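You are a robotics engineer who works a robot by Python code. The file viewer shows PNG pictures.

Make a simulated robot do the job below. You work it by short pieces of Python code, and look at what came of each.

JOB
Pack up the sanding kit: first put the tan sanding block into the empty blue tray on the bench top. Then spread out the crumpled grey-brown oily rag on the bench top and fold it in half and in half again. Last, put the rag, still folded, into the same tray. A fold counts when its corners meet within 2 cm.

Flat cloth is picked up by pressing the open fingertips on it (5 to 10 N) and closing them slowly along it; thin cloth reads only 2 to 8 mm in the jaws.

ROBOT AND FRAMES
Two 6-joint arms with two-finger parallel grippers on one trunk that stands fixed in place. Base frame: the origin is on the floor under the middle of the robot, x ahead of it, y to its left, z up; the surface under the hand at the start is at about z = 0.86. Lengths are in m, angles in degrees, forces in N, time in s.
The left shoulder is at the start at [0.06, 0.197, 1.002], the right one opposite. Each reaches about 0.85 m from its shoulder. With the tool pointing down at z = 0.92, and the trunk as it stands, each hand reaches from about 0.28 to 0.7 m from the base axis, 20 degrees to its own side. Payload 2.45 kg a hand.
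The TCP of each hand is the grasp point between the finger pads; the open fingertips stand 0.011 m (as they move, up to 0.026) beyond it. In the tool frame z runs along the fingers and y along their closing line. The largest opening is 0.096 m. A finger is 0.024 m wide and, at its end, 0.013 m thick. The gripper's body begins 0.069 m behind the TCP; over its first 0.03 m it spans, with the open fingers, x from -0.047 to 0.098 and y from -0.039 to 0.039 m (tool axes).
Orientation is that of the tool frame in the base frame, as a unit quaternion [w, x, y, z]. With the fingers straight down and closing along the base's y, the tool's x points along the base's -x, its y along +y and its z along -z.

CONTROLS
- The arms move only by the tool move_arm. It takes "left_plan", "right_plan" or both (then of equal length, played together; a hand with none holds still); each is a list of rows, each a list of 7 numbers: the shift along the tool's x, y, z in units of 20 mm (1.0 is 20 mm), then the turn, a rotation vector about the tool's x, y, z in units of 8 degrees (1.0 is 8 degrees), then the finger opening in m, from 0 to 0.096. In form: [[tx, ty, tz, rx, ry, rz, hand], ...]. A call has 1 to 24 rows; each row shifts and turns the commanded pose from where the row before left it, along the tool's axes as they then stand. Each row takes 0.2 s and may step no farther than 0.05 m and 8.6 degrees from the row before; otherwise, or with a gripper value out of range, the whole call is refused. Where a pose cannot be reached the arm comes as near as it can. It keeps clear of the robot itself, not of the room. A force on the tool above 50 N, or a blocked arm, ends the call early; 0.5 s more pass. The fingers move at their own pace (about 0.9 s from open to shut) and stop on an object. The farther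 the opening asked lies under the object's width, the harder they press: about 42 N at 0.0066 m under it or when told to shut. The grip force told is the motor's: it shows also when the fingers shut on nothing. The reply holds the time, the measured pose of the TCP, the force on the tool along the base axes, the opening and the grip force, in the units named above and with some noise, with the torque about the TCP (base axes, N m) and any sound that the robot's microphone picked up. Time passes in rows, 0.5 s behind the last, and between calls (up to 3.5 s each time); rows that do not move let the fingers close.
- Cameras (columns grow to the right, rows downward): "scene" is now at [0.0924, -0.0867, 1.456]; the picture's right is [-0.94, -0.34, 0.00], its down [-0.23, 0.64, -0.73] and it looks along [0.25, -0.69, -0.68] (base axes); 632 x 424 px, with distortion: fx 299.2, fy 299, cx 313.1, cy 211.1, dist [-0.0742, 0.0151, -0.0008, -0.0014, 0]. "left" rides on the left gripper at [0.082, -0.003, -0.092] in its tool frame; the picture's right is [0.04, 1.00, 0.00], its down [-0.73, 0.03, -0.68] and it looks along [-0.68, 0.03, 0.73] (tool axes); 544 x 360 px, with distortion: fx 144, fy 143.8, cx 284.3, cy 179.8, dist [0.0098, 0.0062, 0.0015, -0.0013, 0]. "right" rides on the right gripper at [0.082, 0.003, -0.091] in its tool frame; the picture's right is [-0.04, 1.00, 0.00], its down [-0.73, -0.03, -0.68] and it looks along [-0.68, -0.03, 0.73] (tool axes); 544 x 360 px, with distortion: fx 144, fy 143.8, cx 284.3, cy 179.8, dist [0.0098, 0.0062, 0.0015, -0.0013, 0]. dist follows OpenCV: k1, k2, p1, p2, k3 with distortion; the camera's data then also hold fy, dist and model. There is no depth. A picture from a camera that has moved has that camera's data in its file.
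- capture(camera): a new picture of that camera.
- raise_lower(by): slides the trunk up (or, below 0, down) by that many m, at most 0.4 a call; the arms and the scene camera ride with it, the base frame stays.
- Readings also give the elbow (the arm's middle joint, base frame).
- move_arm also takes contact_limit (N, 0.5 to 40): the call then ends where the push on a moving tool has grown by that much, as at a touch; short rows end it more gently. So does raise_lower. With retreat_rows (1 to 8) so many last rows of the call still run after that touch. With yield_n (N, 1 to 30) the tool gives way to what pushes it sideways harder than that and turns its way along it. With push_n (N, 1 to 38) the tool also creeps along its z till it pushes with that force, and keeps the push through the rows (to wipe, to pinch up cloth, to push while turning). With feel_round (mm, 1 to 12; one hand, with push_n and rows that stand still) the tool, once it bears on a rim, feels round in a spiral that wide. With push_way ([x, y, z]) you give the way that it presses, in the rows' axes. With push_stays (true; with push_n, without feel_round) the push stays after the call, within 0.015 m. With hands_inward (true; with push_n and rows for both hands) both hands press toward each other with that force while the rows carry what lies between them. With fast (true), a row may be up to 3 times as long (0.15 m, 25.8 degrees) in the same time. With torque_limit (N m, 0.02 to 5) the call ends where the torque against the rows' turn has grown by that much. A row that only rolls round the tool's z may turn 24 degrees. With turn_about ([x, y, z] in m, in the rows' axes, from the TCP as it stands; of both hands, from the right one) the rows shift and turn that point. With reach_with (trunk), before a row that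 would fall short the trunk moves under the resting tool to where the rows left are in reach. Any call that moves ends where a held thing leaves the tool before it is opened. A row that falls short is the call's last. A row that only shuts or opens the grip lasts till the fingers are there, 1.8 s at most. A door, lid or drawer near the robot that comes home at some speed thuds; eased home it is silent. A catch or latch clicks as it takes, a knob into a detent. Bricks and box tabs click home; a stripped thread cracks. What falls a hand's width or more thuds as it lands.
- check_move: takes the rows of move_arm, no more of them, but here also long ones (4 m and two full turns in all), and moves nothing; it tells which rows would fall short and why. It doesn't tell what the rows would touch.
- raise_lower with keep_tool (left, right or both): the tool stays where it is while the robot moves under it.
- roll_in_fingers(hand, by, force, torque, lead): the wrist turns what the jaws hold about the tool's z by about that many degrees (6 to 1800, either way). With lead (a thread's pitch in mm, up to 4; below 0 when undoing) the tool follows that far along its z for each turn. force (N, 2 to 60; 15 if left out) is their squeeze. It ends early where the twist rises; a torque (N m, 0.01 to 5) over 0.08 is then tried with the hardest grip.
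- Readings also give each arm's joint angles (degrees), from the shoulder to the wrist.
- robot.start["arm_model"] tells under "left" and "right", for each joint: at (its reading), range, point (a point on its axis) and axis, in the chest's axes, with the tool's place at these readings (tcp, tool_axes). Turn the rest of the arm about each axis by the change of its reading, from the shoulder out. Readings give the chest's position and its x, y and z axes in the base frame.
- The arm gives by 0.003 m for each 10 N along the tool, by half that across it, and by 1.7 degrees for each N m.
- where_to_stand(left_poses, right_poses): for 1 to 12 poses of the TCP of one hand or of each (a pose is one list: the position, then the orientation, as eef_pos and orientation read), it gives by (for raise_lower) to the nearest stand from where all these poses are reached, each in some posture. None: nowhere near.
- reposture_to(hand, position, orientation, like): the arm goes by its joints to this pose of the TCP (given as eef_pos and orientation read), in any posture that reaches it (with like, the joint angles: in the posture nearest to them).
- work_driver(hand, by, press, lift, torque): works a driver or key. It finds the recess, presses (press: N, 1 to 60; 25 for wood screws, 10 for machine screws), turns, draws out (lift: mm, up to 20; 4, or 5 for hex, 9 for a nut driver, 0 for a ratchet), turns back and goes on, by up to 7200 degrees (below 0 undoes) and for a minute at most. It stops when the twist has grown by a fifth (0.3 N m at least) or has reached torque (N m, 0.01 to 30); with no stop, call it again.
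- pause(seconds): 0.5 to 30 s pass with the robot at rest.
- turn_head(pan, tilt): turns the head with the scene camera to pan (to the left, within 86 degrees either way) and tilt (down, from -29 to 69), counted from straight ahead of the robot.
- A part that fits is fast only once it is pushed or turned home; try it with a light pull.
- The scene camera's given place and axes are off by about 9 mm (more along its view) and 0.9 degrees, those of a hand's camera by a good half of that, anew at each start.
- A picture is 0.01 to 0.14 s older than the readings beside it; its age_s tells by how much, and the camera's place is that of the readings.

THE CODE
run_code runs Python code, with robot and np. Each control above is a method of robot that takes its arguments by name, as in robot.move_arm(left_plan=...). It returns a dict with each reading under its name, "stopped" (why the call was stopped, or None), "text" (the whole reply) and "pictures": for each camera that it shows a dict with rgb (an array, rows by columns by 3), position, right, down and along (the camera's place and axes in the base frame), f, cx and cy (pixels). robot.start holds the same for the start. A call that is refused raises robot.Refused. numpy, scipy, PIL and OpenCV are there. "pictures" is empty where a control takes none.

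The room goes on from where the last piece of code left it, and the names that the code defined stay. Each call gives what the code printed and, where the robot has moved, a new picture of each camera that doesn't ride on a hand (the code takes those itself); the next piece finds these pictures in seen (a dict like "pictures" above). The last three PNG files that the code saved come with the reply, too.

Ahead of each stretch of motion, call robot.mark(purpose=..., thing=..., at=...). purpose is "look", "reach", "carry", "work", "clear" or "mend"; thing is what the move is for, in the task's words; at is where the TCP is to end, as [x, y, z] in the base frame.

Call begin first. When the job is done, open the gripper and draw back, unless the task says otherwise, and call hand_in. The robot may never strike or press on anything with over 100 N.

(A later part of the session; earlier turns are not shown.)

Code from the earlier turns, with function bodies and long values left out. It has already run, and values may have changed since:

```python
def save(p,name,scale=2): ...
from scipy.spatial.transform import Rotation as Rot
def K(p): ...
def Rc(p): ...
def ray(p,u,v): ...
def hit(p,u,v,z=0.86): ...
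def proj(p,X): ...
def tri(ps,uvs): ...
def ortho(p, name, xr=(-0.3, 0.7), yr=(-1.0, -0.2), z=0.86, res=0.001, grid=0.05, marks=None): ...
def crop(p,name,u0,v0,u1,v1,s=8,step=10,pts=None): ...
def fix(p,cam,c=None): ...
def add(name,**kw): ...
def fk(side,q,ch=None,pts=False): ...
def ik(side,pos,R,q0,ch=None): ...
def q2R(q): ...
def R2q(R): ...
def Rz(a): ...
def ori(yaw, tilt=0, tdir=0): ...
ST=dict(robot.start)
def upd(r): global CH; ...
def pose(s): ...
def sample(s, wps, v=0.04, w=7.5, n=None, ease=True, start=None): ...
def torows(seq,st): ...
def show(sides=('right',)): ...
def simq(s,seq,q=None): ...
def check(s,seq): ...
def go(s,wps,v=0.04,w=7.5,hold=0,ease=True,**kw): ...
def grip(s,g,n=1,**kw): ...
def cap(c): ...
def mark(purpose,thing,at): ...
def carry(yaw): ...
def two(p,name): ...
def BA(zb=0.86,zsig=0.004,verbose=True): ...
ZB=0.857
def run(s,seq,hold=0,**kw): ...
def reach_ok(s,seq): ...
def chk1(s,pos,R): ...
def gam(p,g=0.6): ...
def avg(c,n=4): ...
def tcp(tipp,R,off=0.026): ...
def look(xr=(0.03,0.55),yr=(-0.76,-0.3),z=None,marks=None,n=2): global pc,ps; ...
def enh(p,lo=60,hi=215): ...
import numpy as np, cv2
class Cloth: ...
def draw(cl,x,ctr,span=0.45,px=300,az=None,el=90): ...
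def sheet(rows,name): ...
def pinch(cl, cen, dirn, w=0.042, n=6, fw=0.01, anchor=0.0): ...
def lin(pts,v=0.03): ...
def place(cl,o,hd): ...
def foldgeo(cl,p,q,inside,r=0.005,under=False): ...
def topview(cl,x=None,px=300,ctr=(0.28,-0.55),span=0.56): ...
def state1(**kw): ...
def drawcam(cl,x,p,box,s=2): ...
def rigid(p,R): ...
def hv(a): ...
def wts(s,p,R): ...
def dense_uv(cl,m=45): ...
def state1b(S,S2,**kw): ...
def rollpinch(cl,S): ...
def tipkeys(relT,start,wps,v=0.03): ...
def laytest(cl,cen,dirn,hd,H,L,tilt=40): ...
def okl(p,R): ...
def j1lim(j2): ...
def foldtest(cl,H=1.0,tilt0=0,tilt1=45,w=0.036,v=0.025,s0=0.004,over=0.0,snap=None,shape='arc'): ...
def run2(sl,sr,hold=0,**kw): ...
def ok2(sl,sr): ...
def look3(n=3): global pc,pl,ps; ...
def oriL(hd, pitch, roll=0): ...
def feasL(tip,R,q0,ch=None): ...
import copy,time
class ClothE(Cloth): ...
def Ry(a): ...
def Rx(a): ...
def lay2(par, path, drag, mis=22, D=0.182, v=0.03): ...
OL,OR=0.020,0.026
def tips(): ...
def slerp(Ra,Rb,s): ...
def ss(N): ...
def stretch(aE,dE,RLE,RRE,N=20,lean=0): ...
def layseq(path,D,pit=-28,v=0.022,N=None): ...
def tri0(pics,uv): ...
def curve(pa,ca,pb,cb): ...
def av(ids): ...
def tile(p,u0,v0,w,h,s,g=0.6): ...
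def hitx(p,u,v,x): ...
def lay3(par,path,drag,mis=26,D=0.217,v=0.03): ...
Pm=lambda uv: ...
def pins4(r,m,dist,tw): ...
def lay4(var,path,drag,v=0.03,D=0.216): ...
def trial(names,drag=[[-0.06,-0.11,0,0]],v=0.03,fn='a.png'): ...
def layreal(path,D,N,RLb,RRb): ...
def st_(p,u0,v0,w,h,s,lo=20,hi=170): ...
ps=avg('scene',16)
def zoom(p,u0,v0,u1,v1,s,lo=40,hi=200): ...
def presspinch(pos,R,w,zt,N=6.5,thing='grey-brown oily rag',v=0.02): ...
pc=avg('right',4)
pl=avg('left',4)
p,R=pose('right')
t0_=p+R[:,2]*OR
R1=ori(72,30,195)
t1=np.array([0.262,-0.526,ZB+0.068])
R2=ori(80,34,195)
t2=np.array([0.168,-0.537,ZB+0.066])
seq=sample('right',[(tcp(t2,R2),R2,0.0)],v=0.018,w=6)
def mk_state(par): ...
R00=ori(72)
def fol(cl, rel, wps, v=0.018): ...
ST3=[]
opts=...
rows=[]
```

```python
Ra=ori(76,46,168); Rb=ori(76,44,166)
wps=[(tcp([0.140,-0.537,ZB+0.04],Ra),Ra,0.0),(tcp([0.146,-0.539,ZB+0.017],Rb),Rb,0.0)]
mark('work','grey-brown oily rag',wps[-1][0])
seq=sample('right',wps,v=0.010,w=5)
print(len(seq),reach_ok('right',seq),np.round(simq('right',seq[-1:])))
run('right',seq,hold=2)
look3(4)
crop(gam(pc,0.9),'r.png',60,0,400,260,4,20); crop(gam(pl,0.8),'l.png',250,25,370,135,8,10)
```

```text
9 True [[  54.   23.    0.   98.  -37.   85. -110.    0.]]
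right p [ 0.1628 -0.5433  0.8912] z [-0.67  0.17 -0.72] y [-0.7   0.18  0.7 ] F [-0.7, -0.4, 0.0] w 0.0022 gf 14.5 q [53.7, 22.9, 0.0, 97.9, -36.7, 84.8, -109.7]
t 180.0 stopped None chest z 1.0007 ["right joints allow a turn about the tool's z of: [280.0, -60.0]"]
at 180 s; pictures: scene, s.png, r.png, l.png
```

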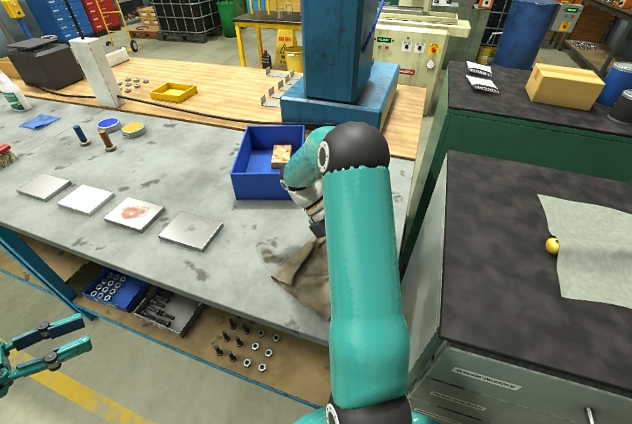

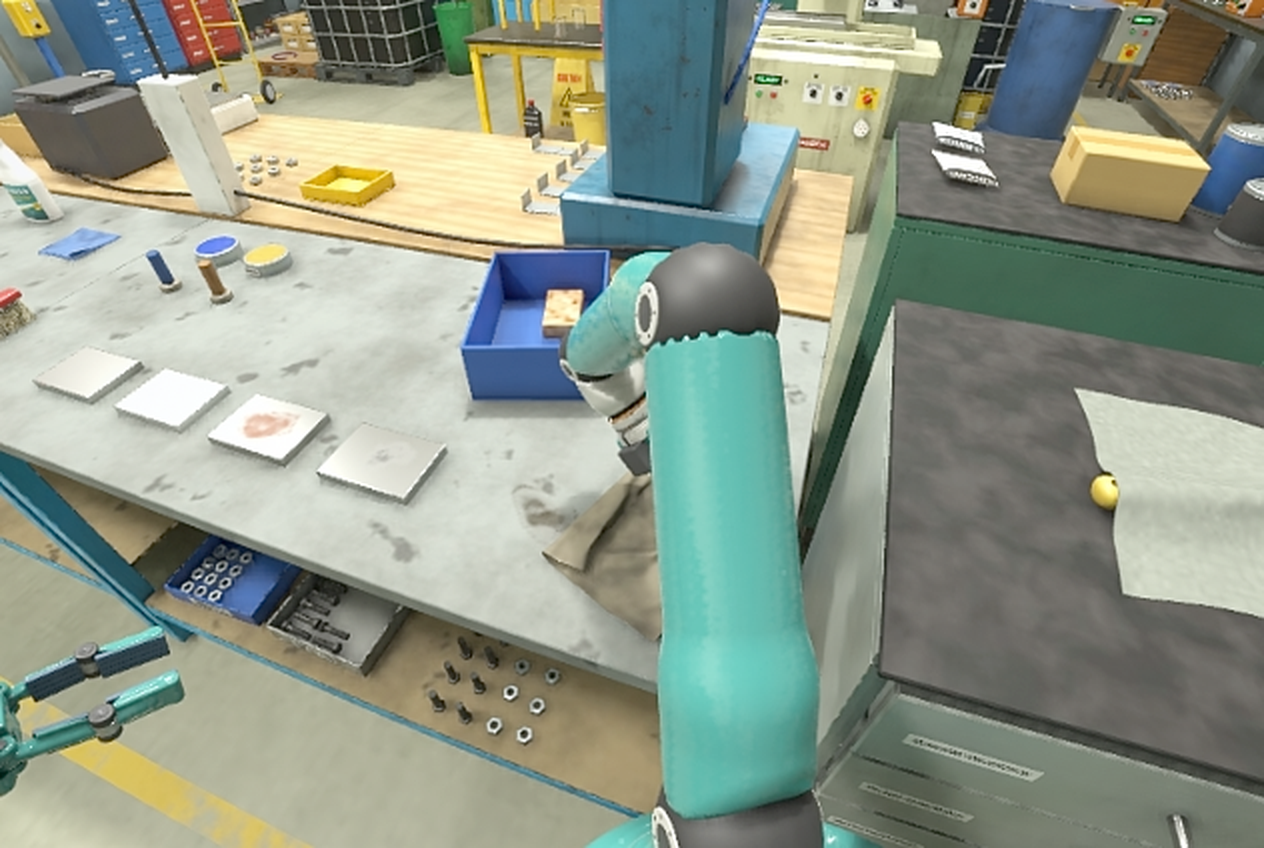

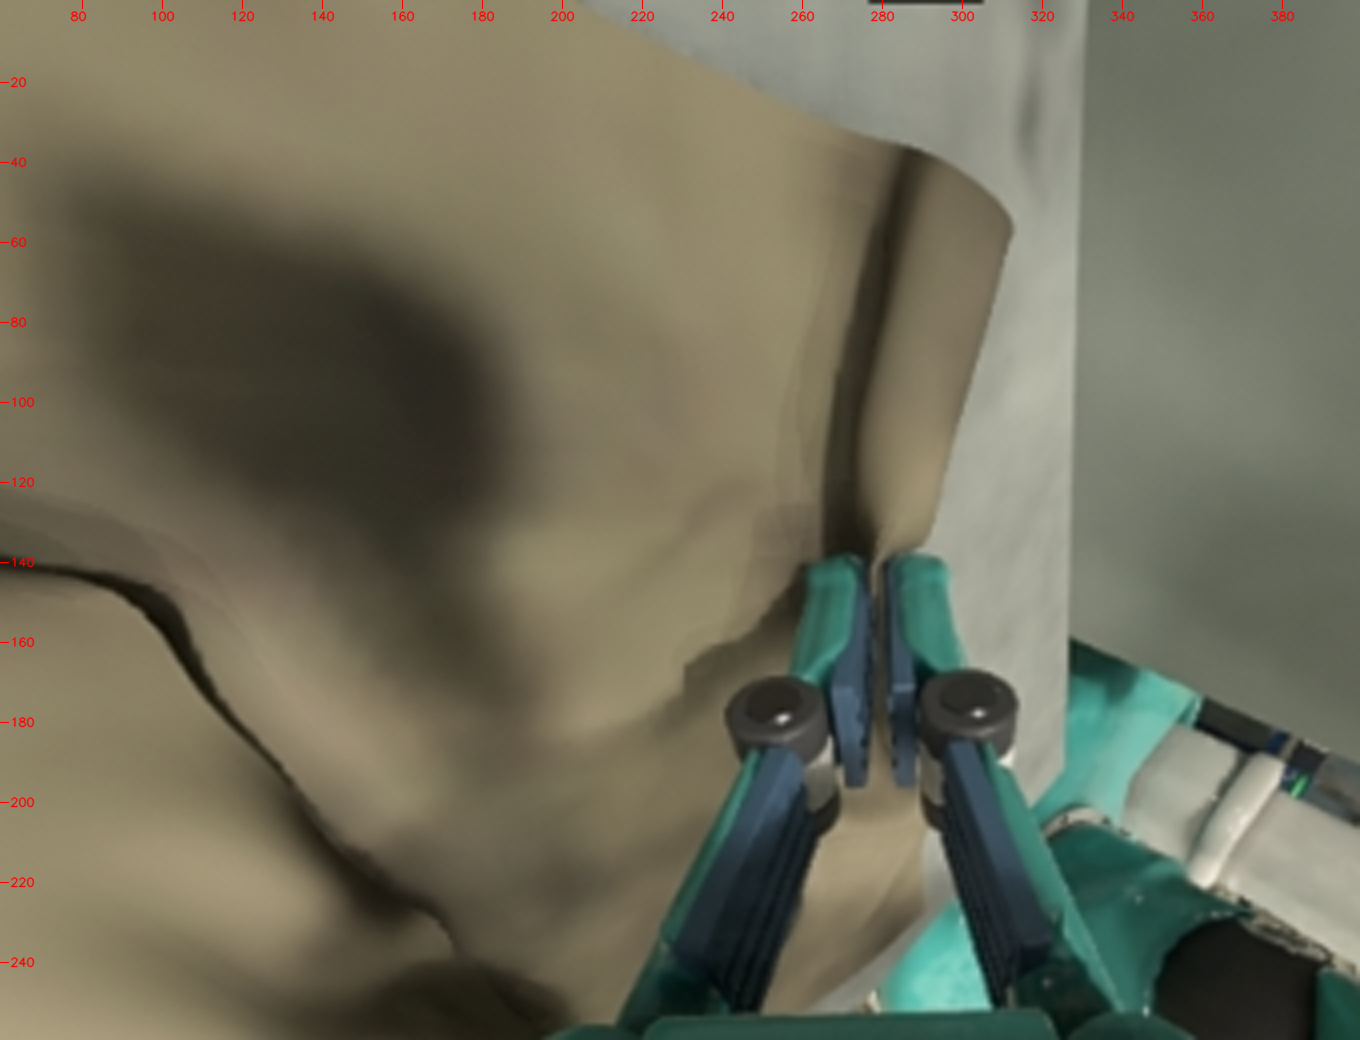

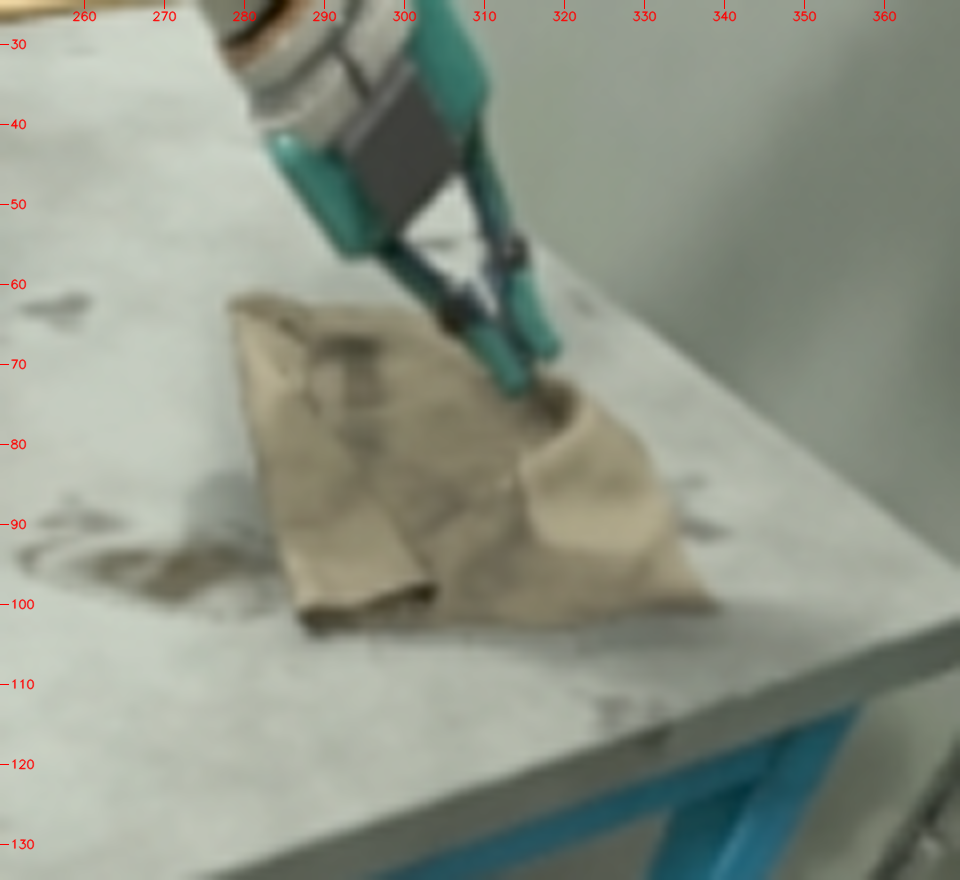

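```python
Ra=ori(74,0,166)
wps=[(tcp([0.162,-0.544,ZB+0.009],Ra),Ra,0.0)]
mark('work','grey-brown oily rag',wps[-1][0])
seq=sample('right',wps,v=0.010,w=6.5)
print(len(seq),reach_ok('right',seq),np.round(simq('right',seq[-1:])))
run('right',seq,hold=2)
look3(4)
crop(gam(pc,0.9),'r.png',100,0,400,260,4,20); crop(gam(pl,0.8),'l.png',250,25,370,135,8,10); crop(gam(ps,0.6),'s.png',255,185,395,325,7,10)
```

```text
9 True [[  71.    1.    0.  119.  -10.   42. -138.    0.]]
right p [ 0.1626 -0.5434  0.8938] z [ 0.   -0.01 -1.  ] y [-0.96  0.27 -0.  ] F [0.0, 0.4, -0.3] w 0.0022 gf 14.5 q [70.3, 0.3, 0.0, 119.2, -10.2, 41.5, -138.1]
t 182.3 stopped None chest z 1.0007 ["right joints allow a turn about the tool's z of: [310.0, -30.0]"]
at 182 s; pictures: scene, r.png, l.png, s.png
```

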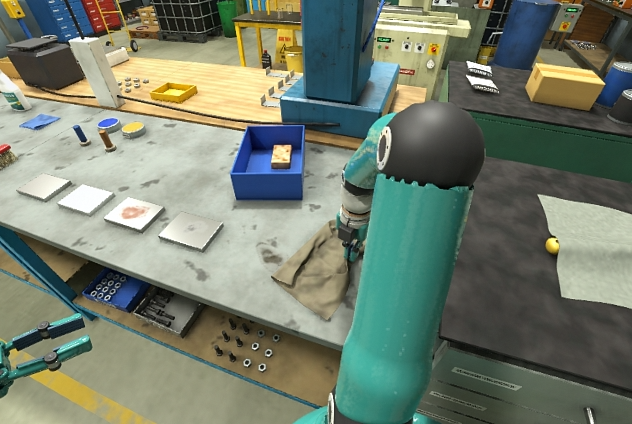

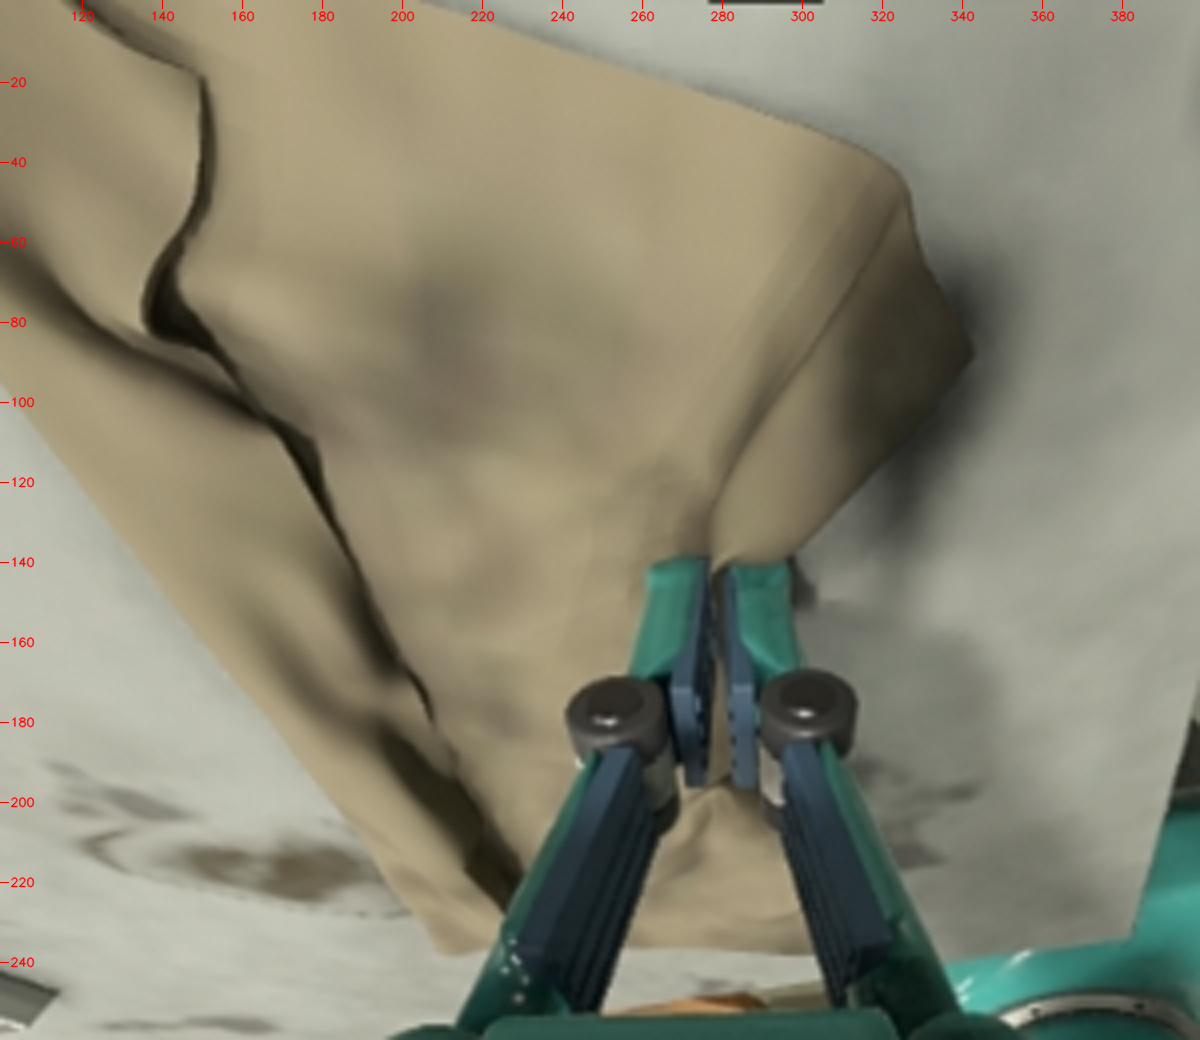

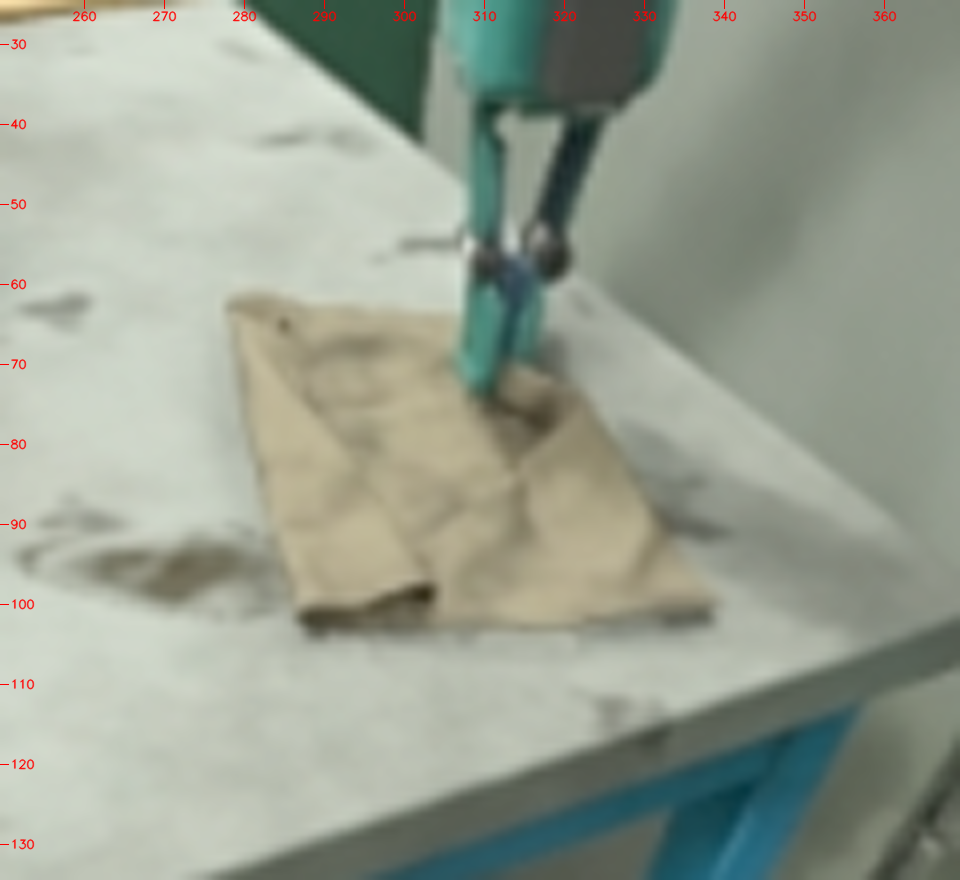

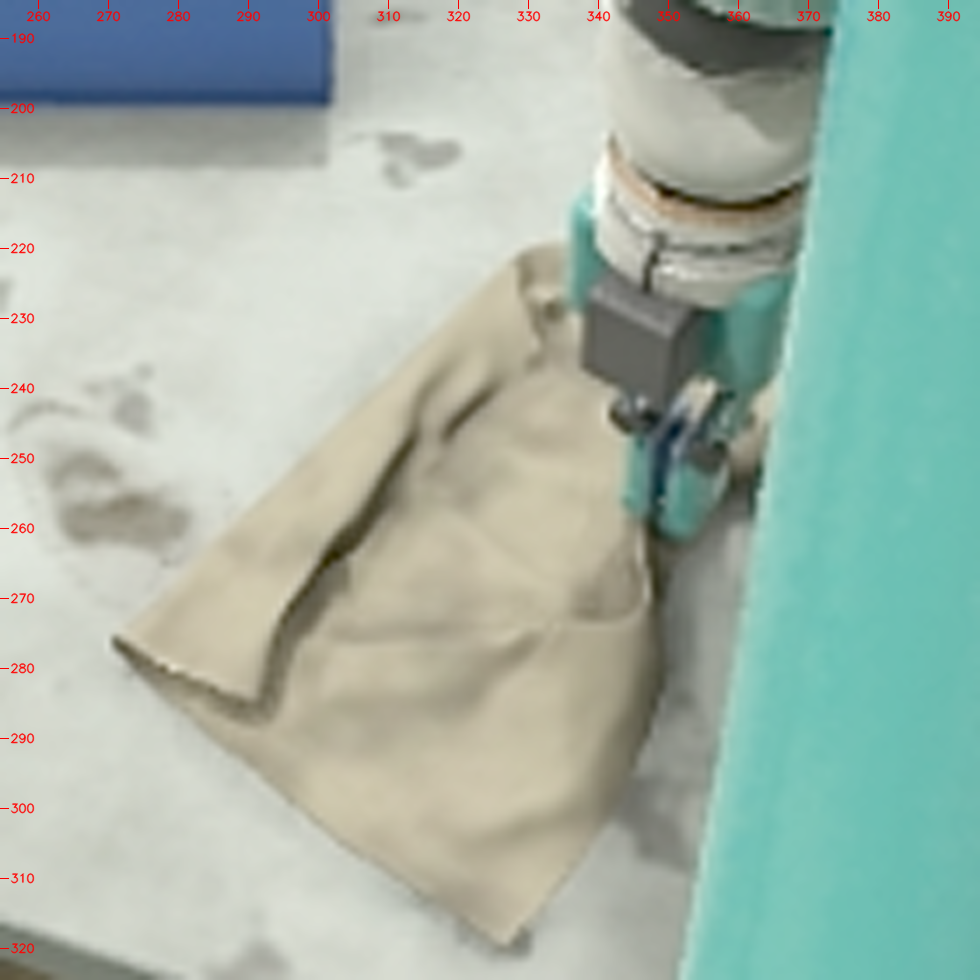

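```python
p,R=pose('right'); tg=np.r_[p[:2],0.8885]
mark('clear','grey-brown oily rag',tg)
run('right',[(tg,R,0.0),(tg-[0,0,0.001],R,0.046)],hold=3)
look3(4)
crop(gam(pc,0.9),'r.png',100,0,400,260,4,20); crop(gam(pl,0.8),'l.png',250,25,370,135,8,10); crop(gam(ps,0.6),'s.png',255,185,395,325,7,10)
```

```text
right p [ 0.1622 -0.5439  0.8868] z [-0.   -0.01 -1.  ] y [-0.96  0.27  0.  ] F [0.6, 0.2, 3.9] w 0.0464 gf 0.5 q [70.4, 1.0, 0.0, 119.5, -10.6, 40.7, -137.8]
t 183.4 stopped None chest z 1.0007 ["right joints allow a turn about the tool's z of: [310.0, -30.0]"]
at 183 s; pictures: scene, r.png, l.png, s.png
```

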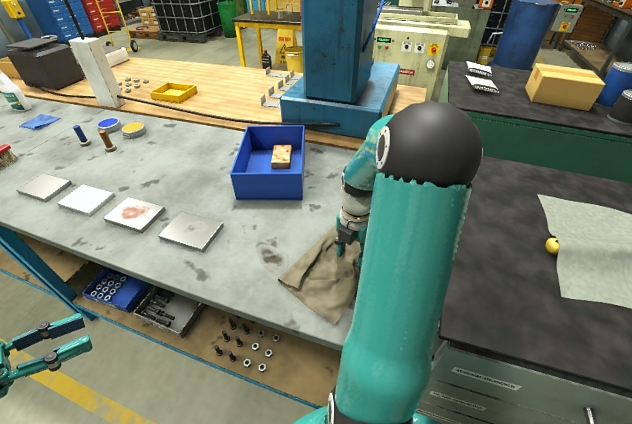

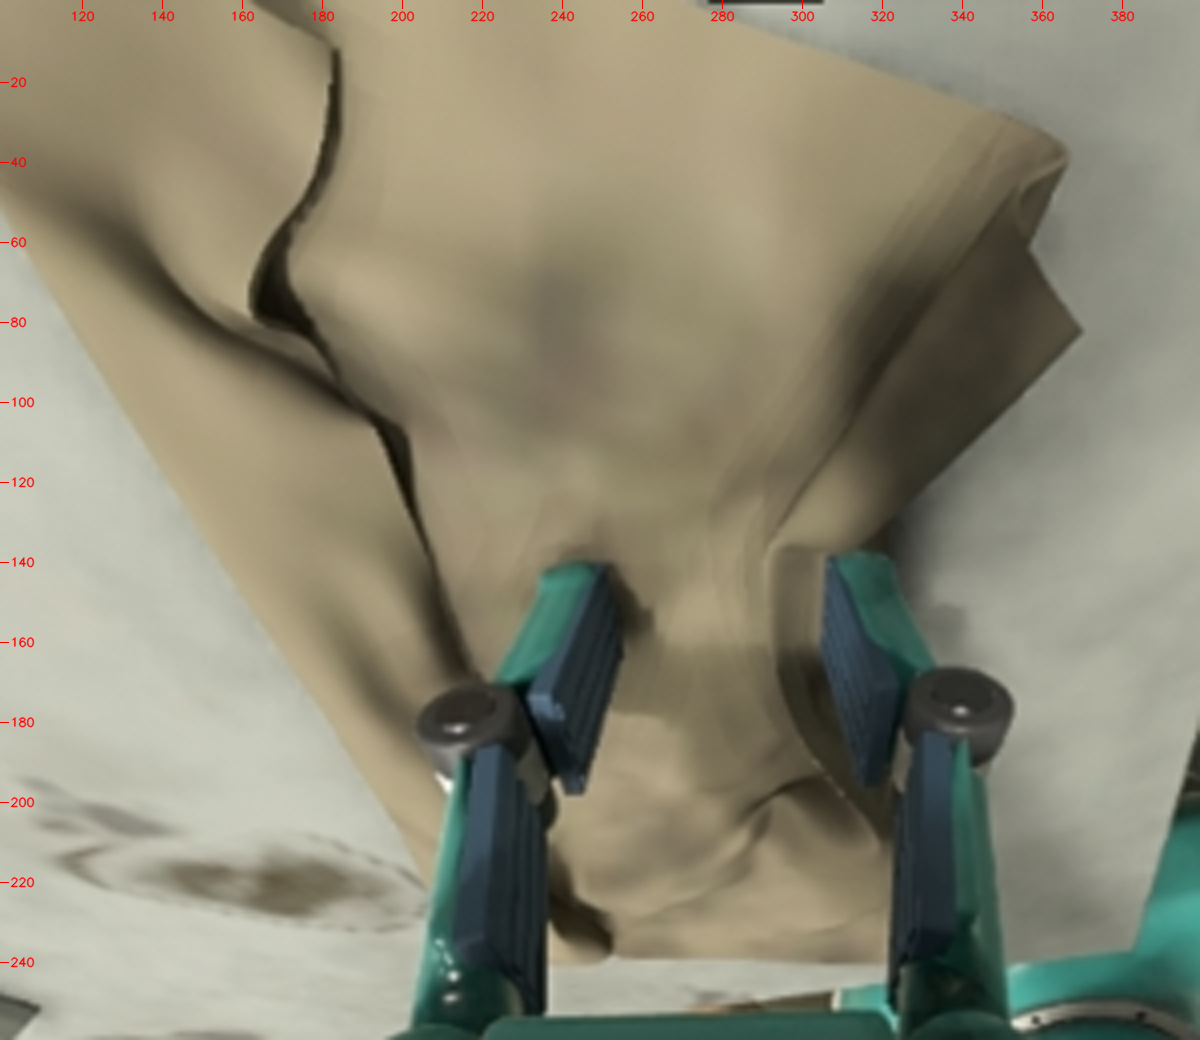

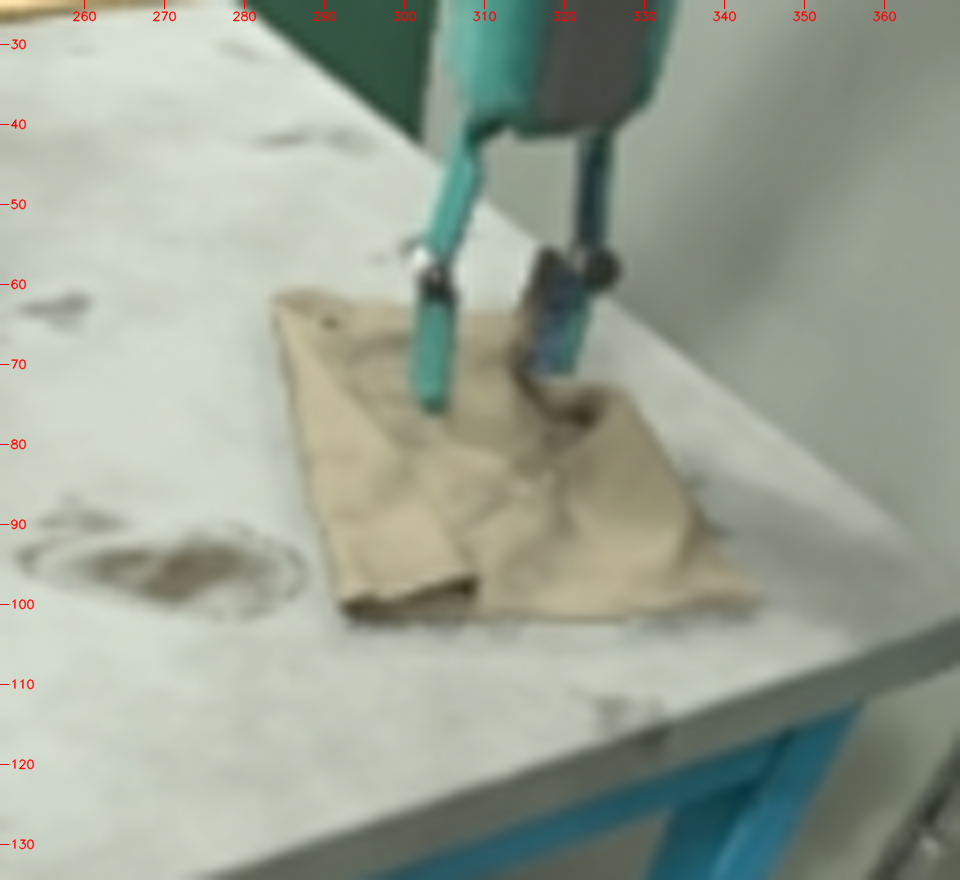

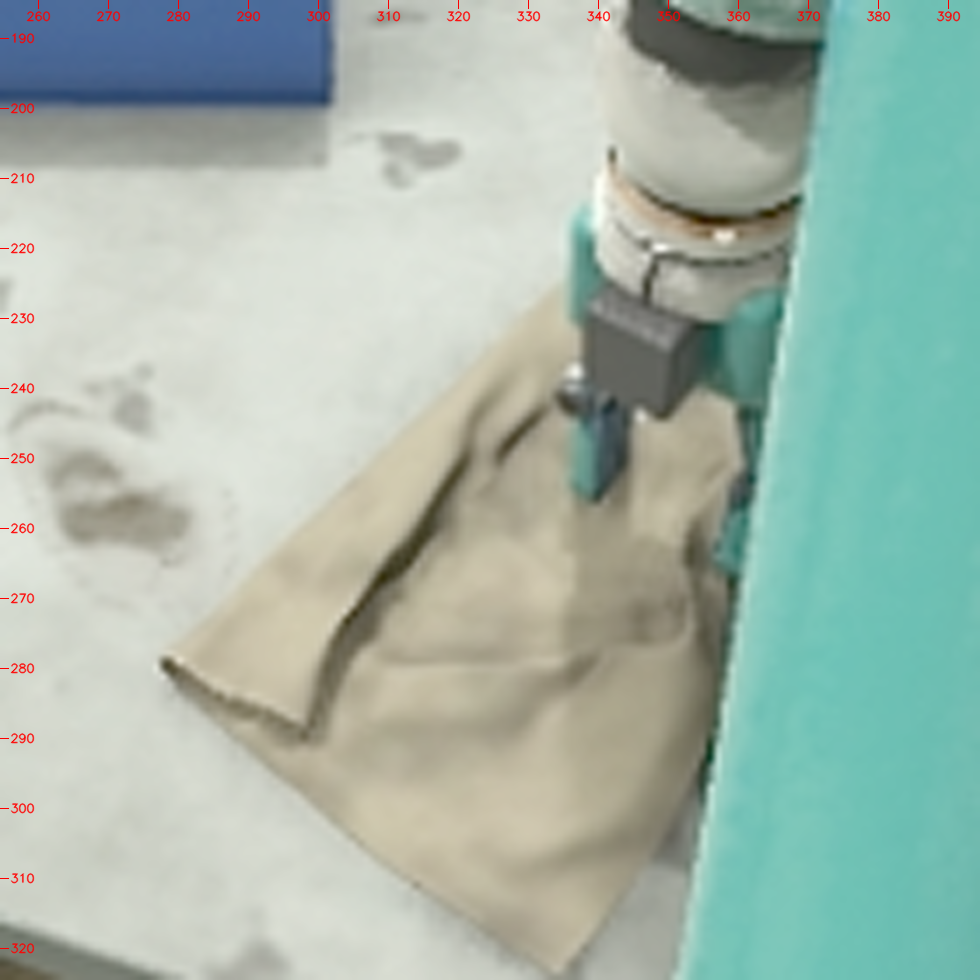

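```python
print([k for k in ST if k.startswith('right')]); 
print([l for l in ST['text'].split('\n') if l.startswith('right')])
p,R=pose('right'); print(np.round(R,4))
```

```text
['right_eef_pos', 'right_orientation', 'right_contact_force', 'right_ft_torque', 'right_gripper_width', 'right_grip_force', 'right_joint angles', 'right_elbow', "right joints allow a turn about the tool's z of", 'right_mean force', 'right hand out of reach, approached as far as the arm can']
['right_eef_pos: [0.1622, -0.5439, 0.8868]', 'right_orientation: [-0.004, -0.604, 0.797, -0.002]', 'right_contact_force: [0.6, 0.2, 3.9]', 'right_mean force: [0.73, -0.24, 4.63]', 'right_ft_torque: [0.02, 0.07, 0.04]', 'right_gripper_width: 0.0464', 'right_grip_force: 0.5', 'right_joint angles: [70.4, 1.0, 0.0, 119.5, -10.6, 40.7, -137.8]', 'right_elbow: [0.0754, -0.3473, 1.3022]', "right joints allow a turn about the tool's z of: [310.0, -30.0]"]
[[-0.2704 -0.9627 -0.004 ]
 [-0.9627  0.2704 -0.008 ]
 [ 0.0088  0.0016 -1.    ]]
at 183 s; pictures: none, as the robot has not moved
```

```python
p,R=pose('right'); R2=ori(74,1.6,164)
mark('work','grey-brown oily rag',p-[0,0,0.005])
seq=[(p+[0.0007,0,-0.0006],R2,0.046)]
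for w,dz in ((0.053,0.0016),(0.060,0.0028),(0.067,0.0042),(0.074,0.0058)): seq.append((p+[0.0007,0,-dz],R2,w))
run('right',seq,hold=2,push_n=6)
print(ST['right_ft_torque'])
look3(4)
crop(gam(pc,0.9),'r.png',100,0,420,260,4,20); crop(gam(pl,0.8),'l.png',250,25,370,135,8,10); crop(gam(ps,0.6),'s.png',255,185,395,335,7,10)
```

```text
right p [ 0.163  -0.5435  0.8813] z [-0.02  0.01 -1.  ] y [-0.96  0.28  0.02] F [1.8, 0.3, 6.2] w 0.074 gf 1.8 q [70.1, 2.4, 0.0, 118.9, -11.3, 41.1, -136.5]
t 185.2 stopped None chest z 1.0008 ["right joints allow a turn about the tool's z of: [300.0, -30.0]"]
[-0.09, -0.29, 0.03]
at 185 s; pictures: scene, r.png, l.png, s.png
```

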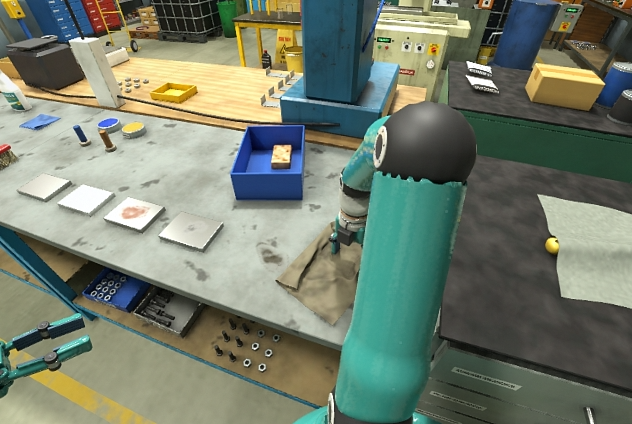

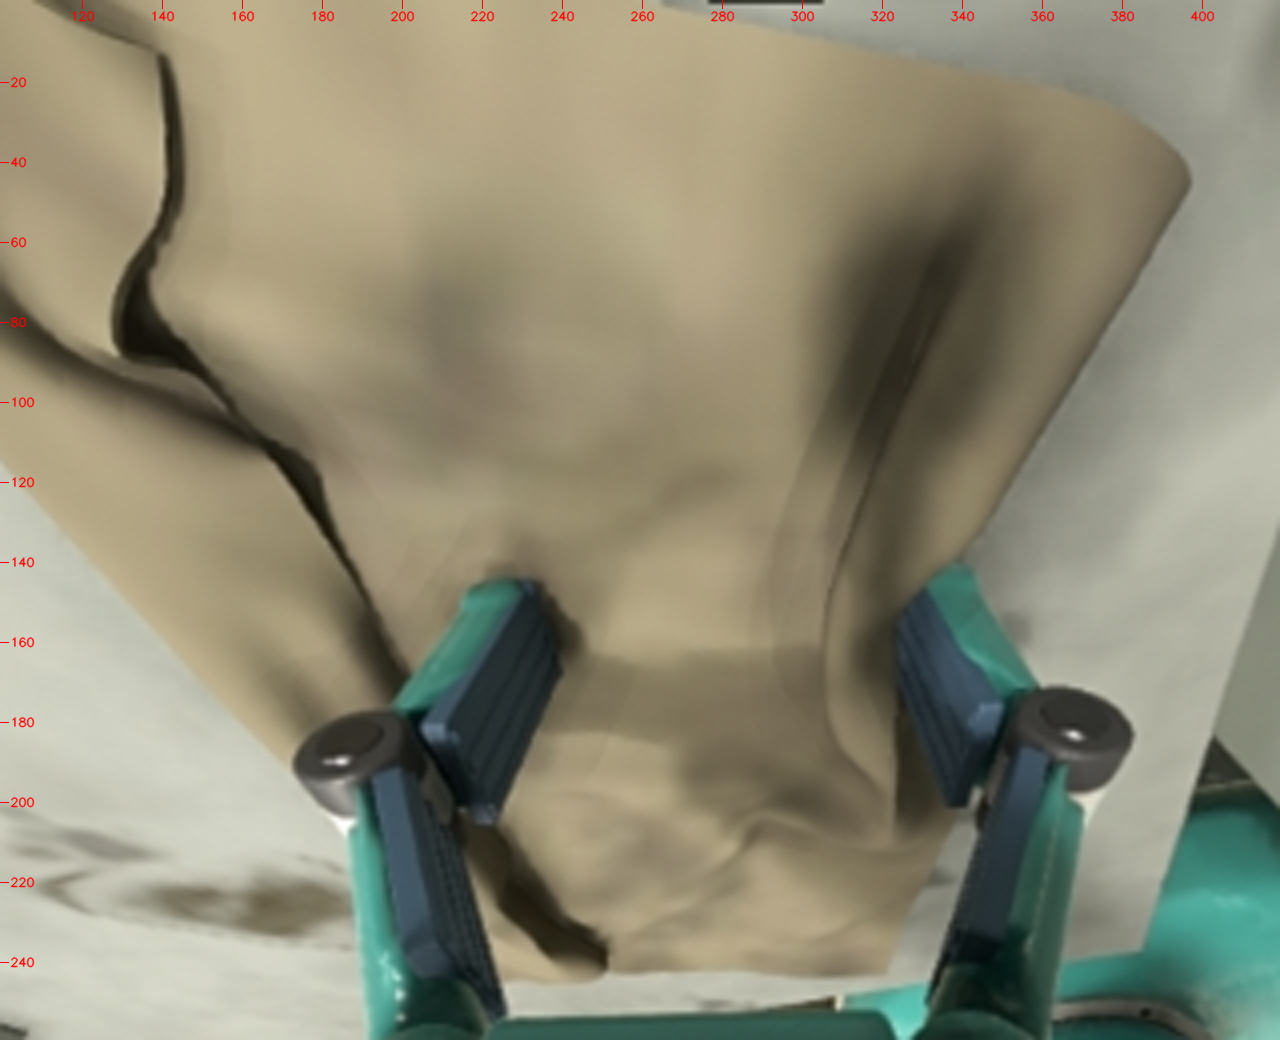

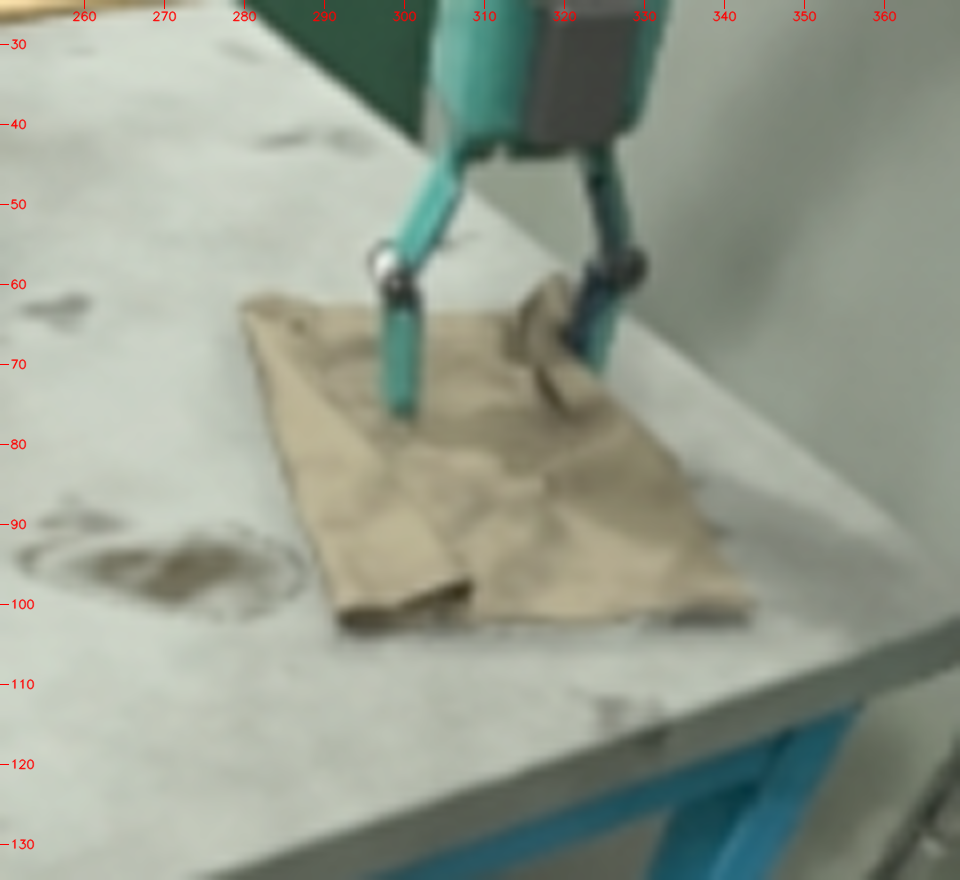

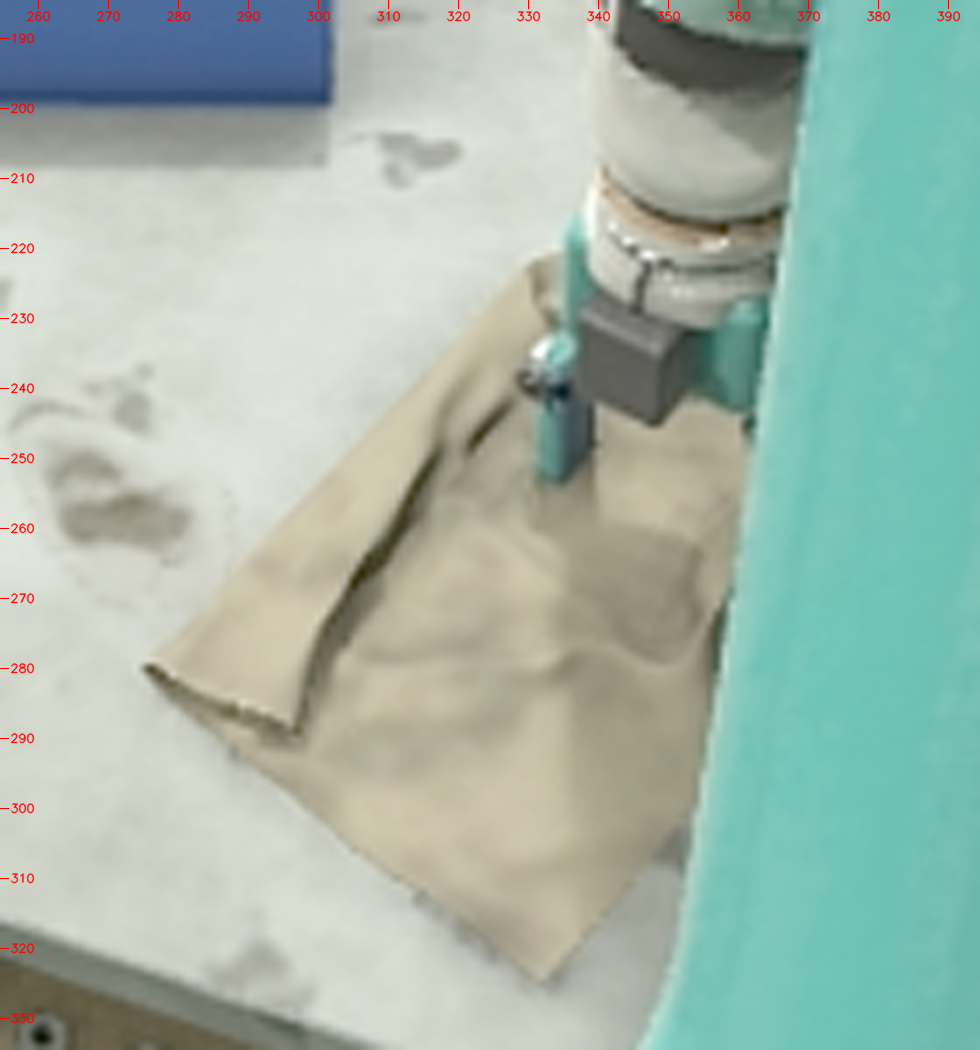

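```python
p,R=pose('right')
tg=np.array([0.232,-0.512,0.965]); Rn=ori(68)
mark('clear','grey-brown oily rag',tg)
seq=sample('right',[(p+[-0.003,0,0.045],R,0.074),(tg,Rn,0.04)],v=0.025,w=6)
print(len(seq),reach_ok('right',seq))
run('right',seq,hold=2)
look3(5)
ortho(gam(pc,0.9),'o_right.png',(0.04,0.40),(-0.70,-0.32),ZB+0.006,0.0005)
save(gam(pc,0.9),'r.png'); crop(gam(pl,0.8),'l.png',250,25,370,135,8,10)
```

```text
7 True
right p [ 0.2335 -0.5125  0.9619] z [-0.01  0.   -1.  ] y [-0.93  0.37  0.01] F [0.4, 0.5, -0.2] w 0.0399 gf 0.1 q [53.3, -4.4, 0.0, 112.6, -14.5, 56.7, -115.0]
t 187.1 stopped None chest z 1.0007 ["right joints allow a turn about the tool's z of: [280.0, -50.0]"]
at 187 s; pictures: scene, o_right.png, r.png, l.png
```

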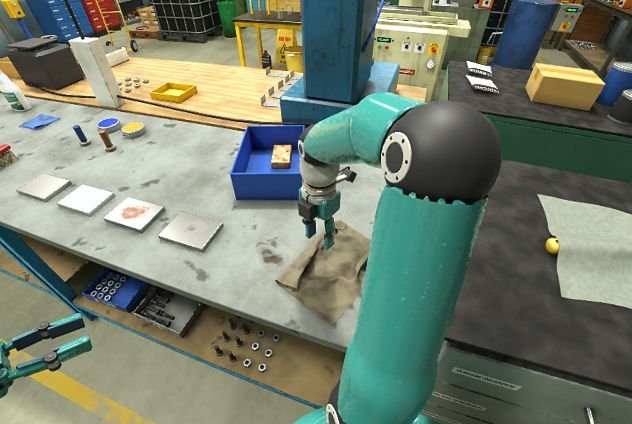

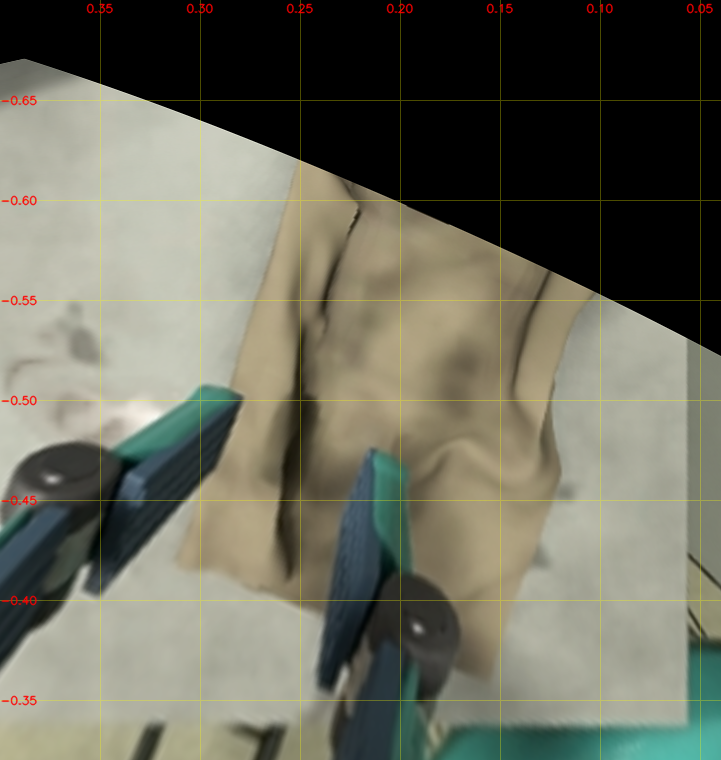

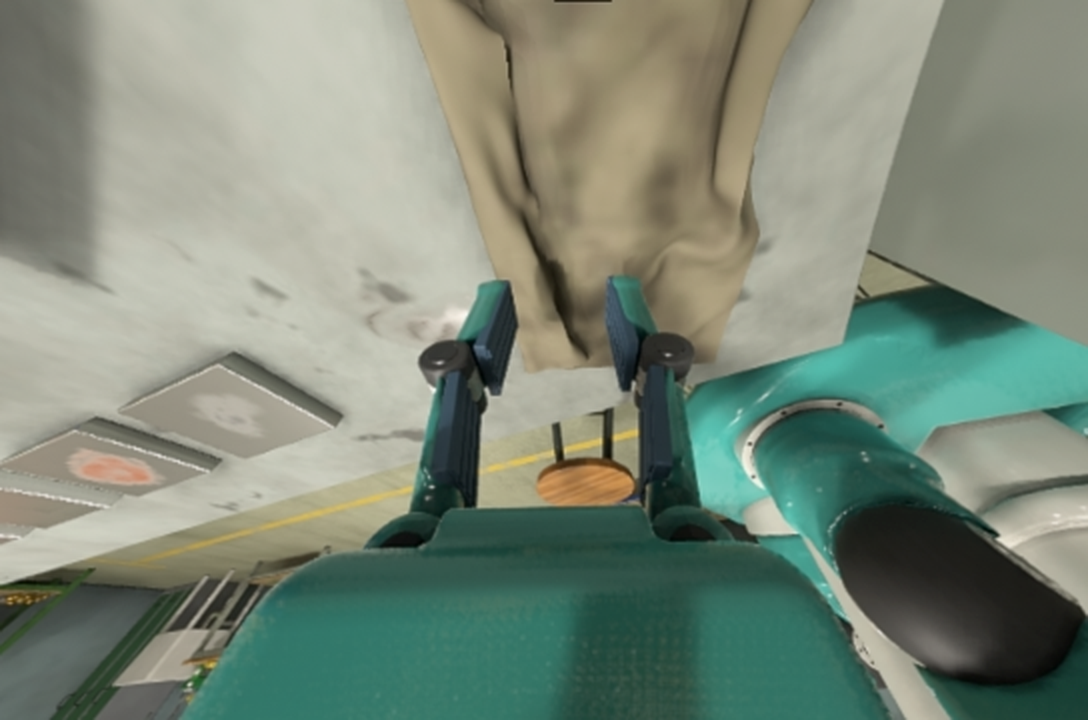

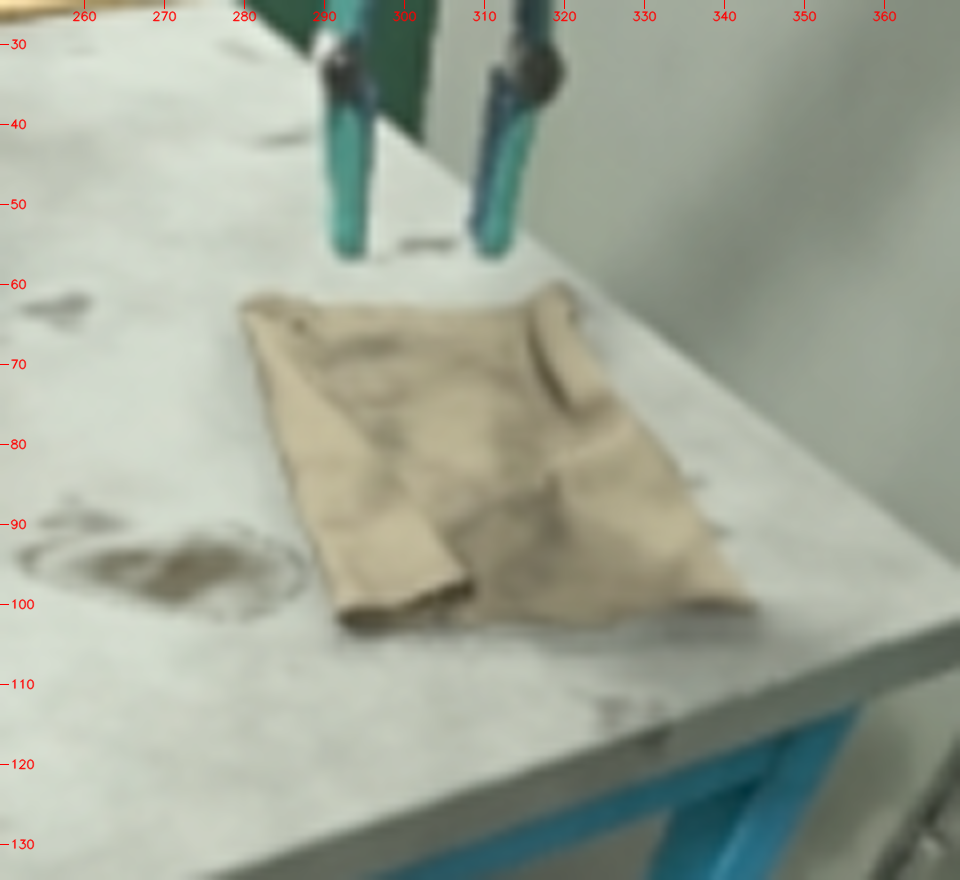

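```python
pc=avg('right',10); ps=avg('scene',10); pl=avg('left',10)
crop(gam(pc,0.8),'r.png',195,0,325,195,6,10)
crop(gam(ps,0.6),'s.png',270,215,375,330,9,10)
crop(gam(pl,0.7),'l.png',275,55,350,108,14,10)
```

```text
at 187 s; pictures: r.png, s.png, l.png
```

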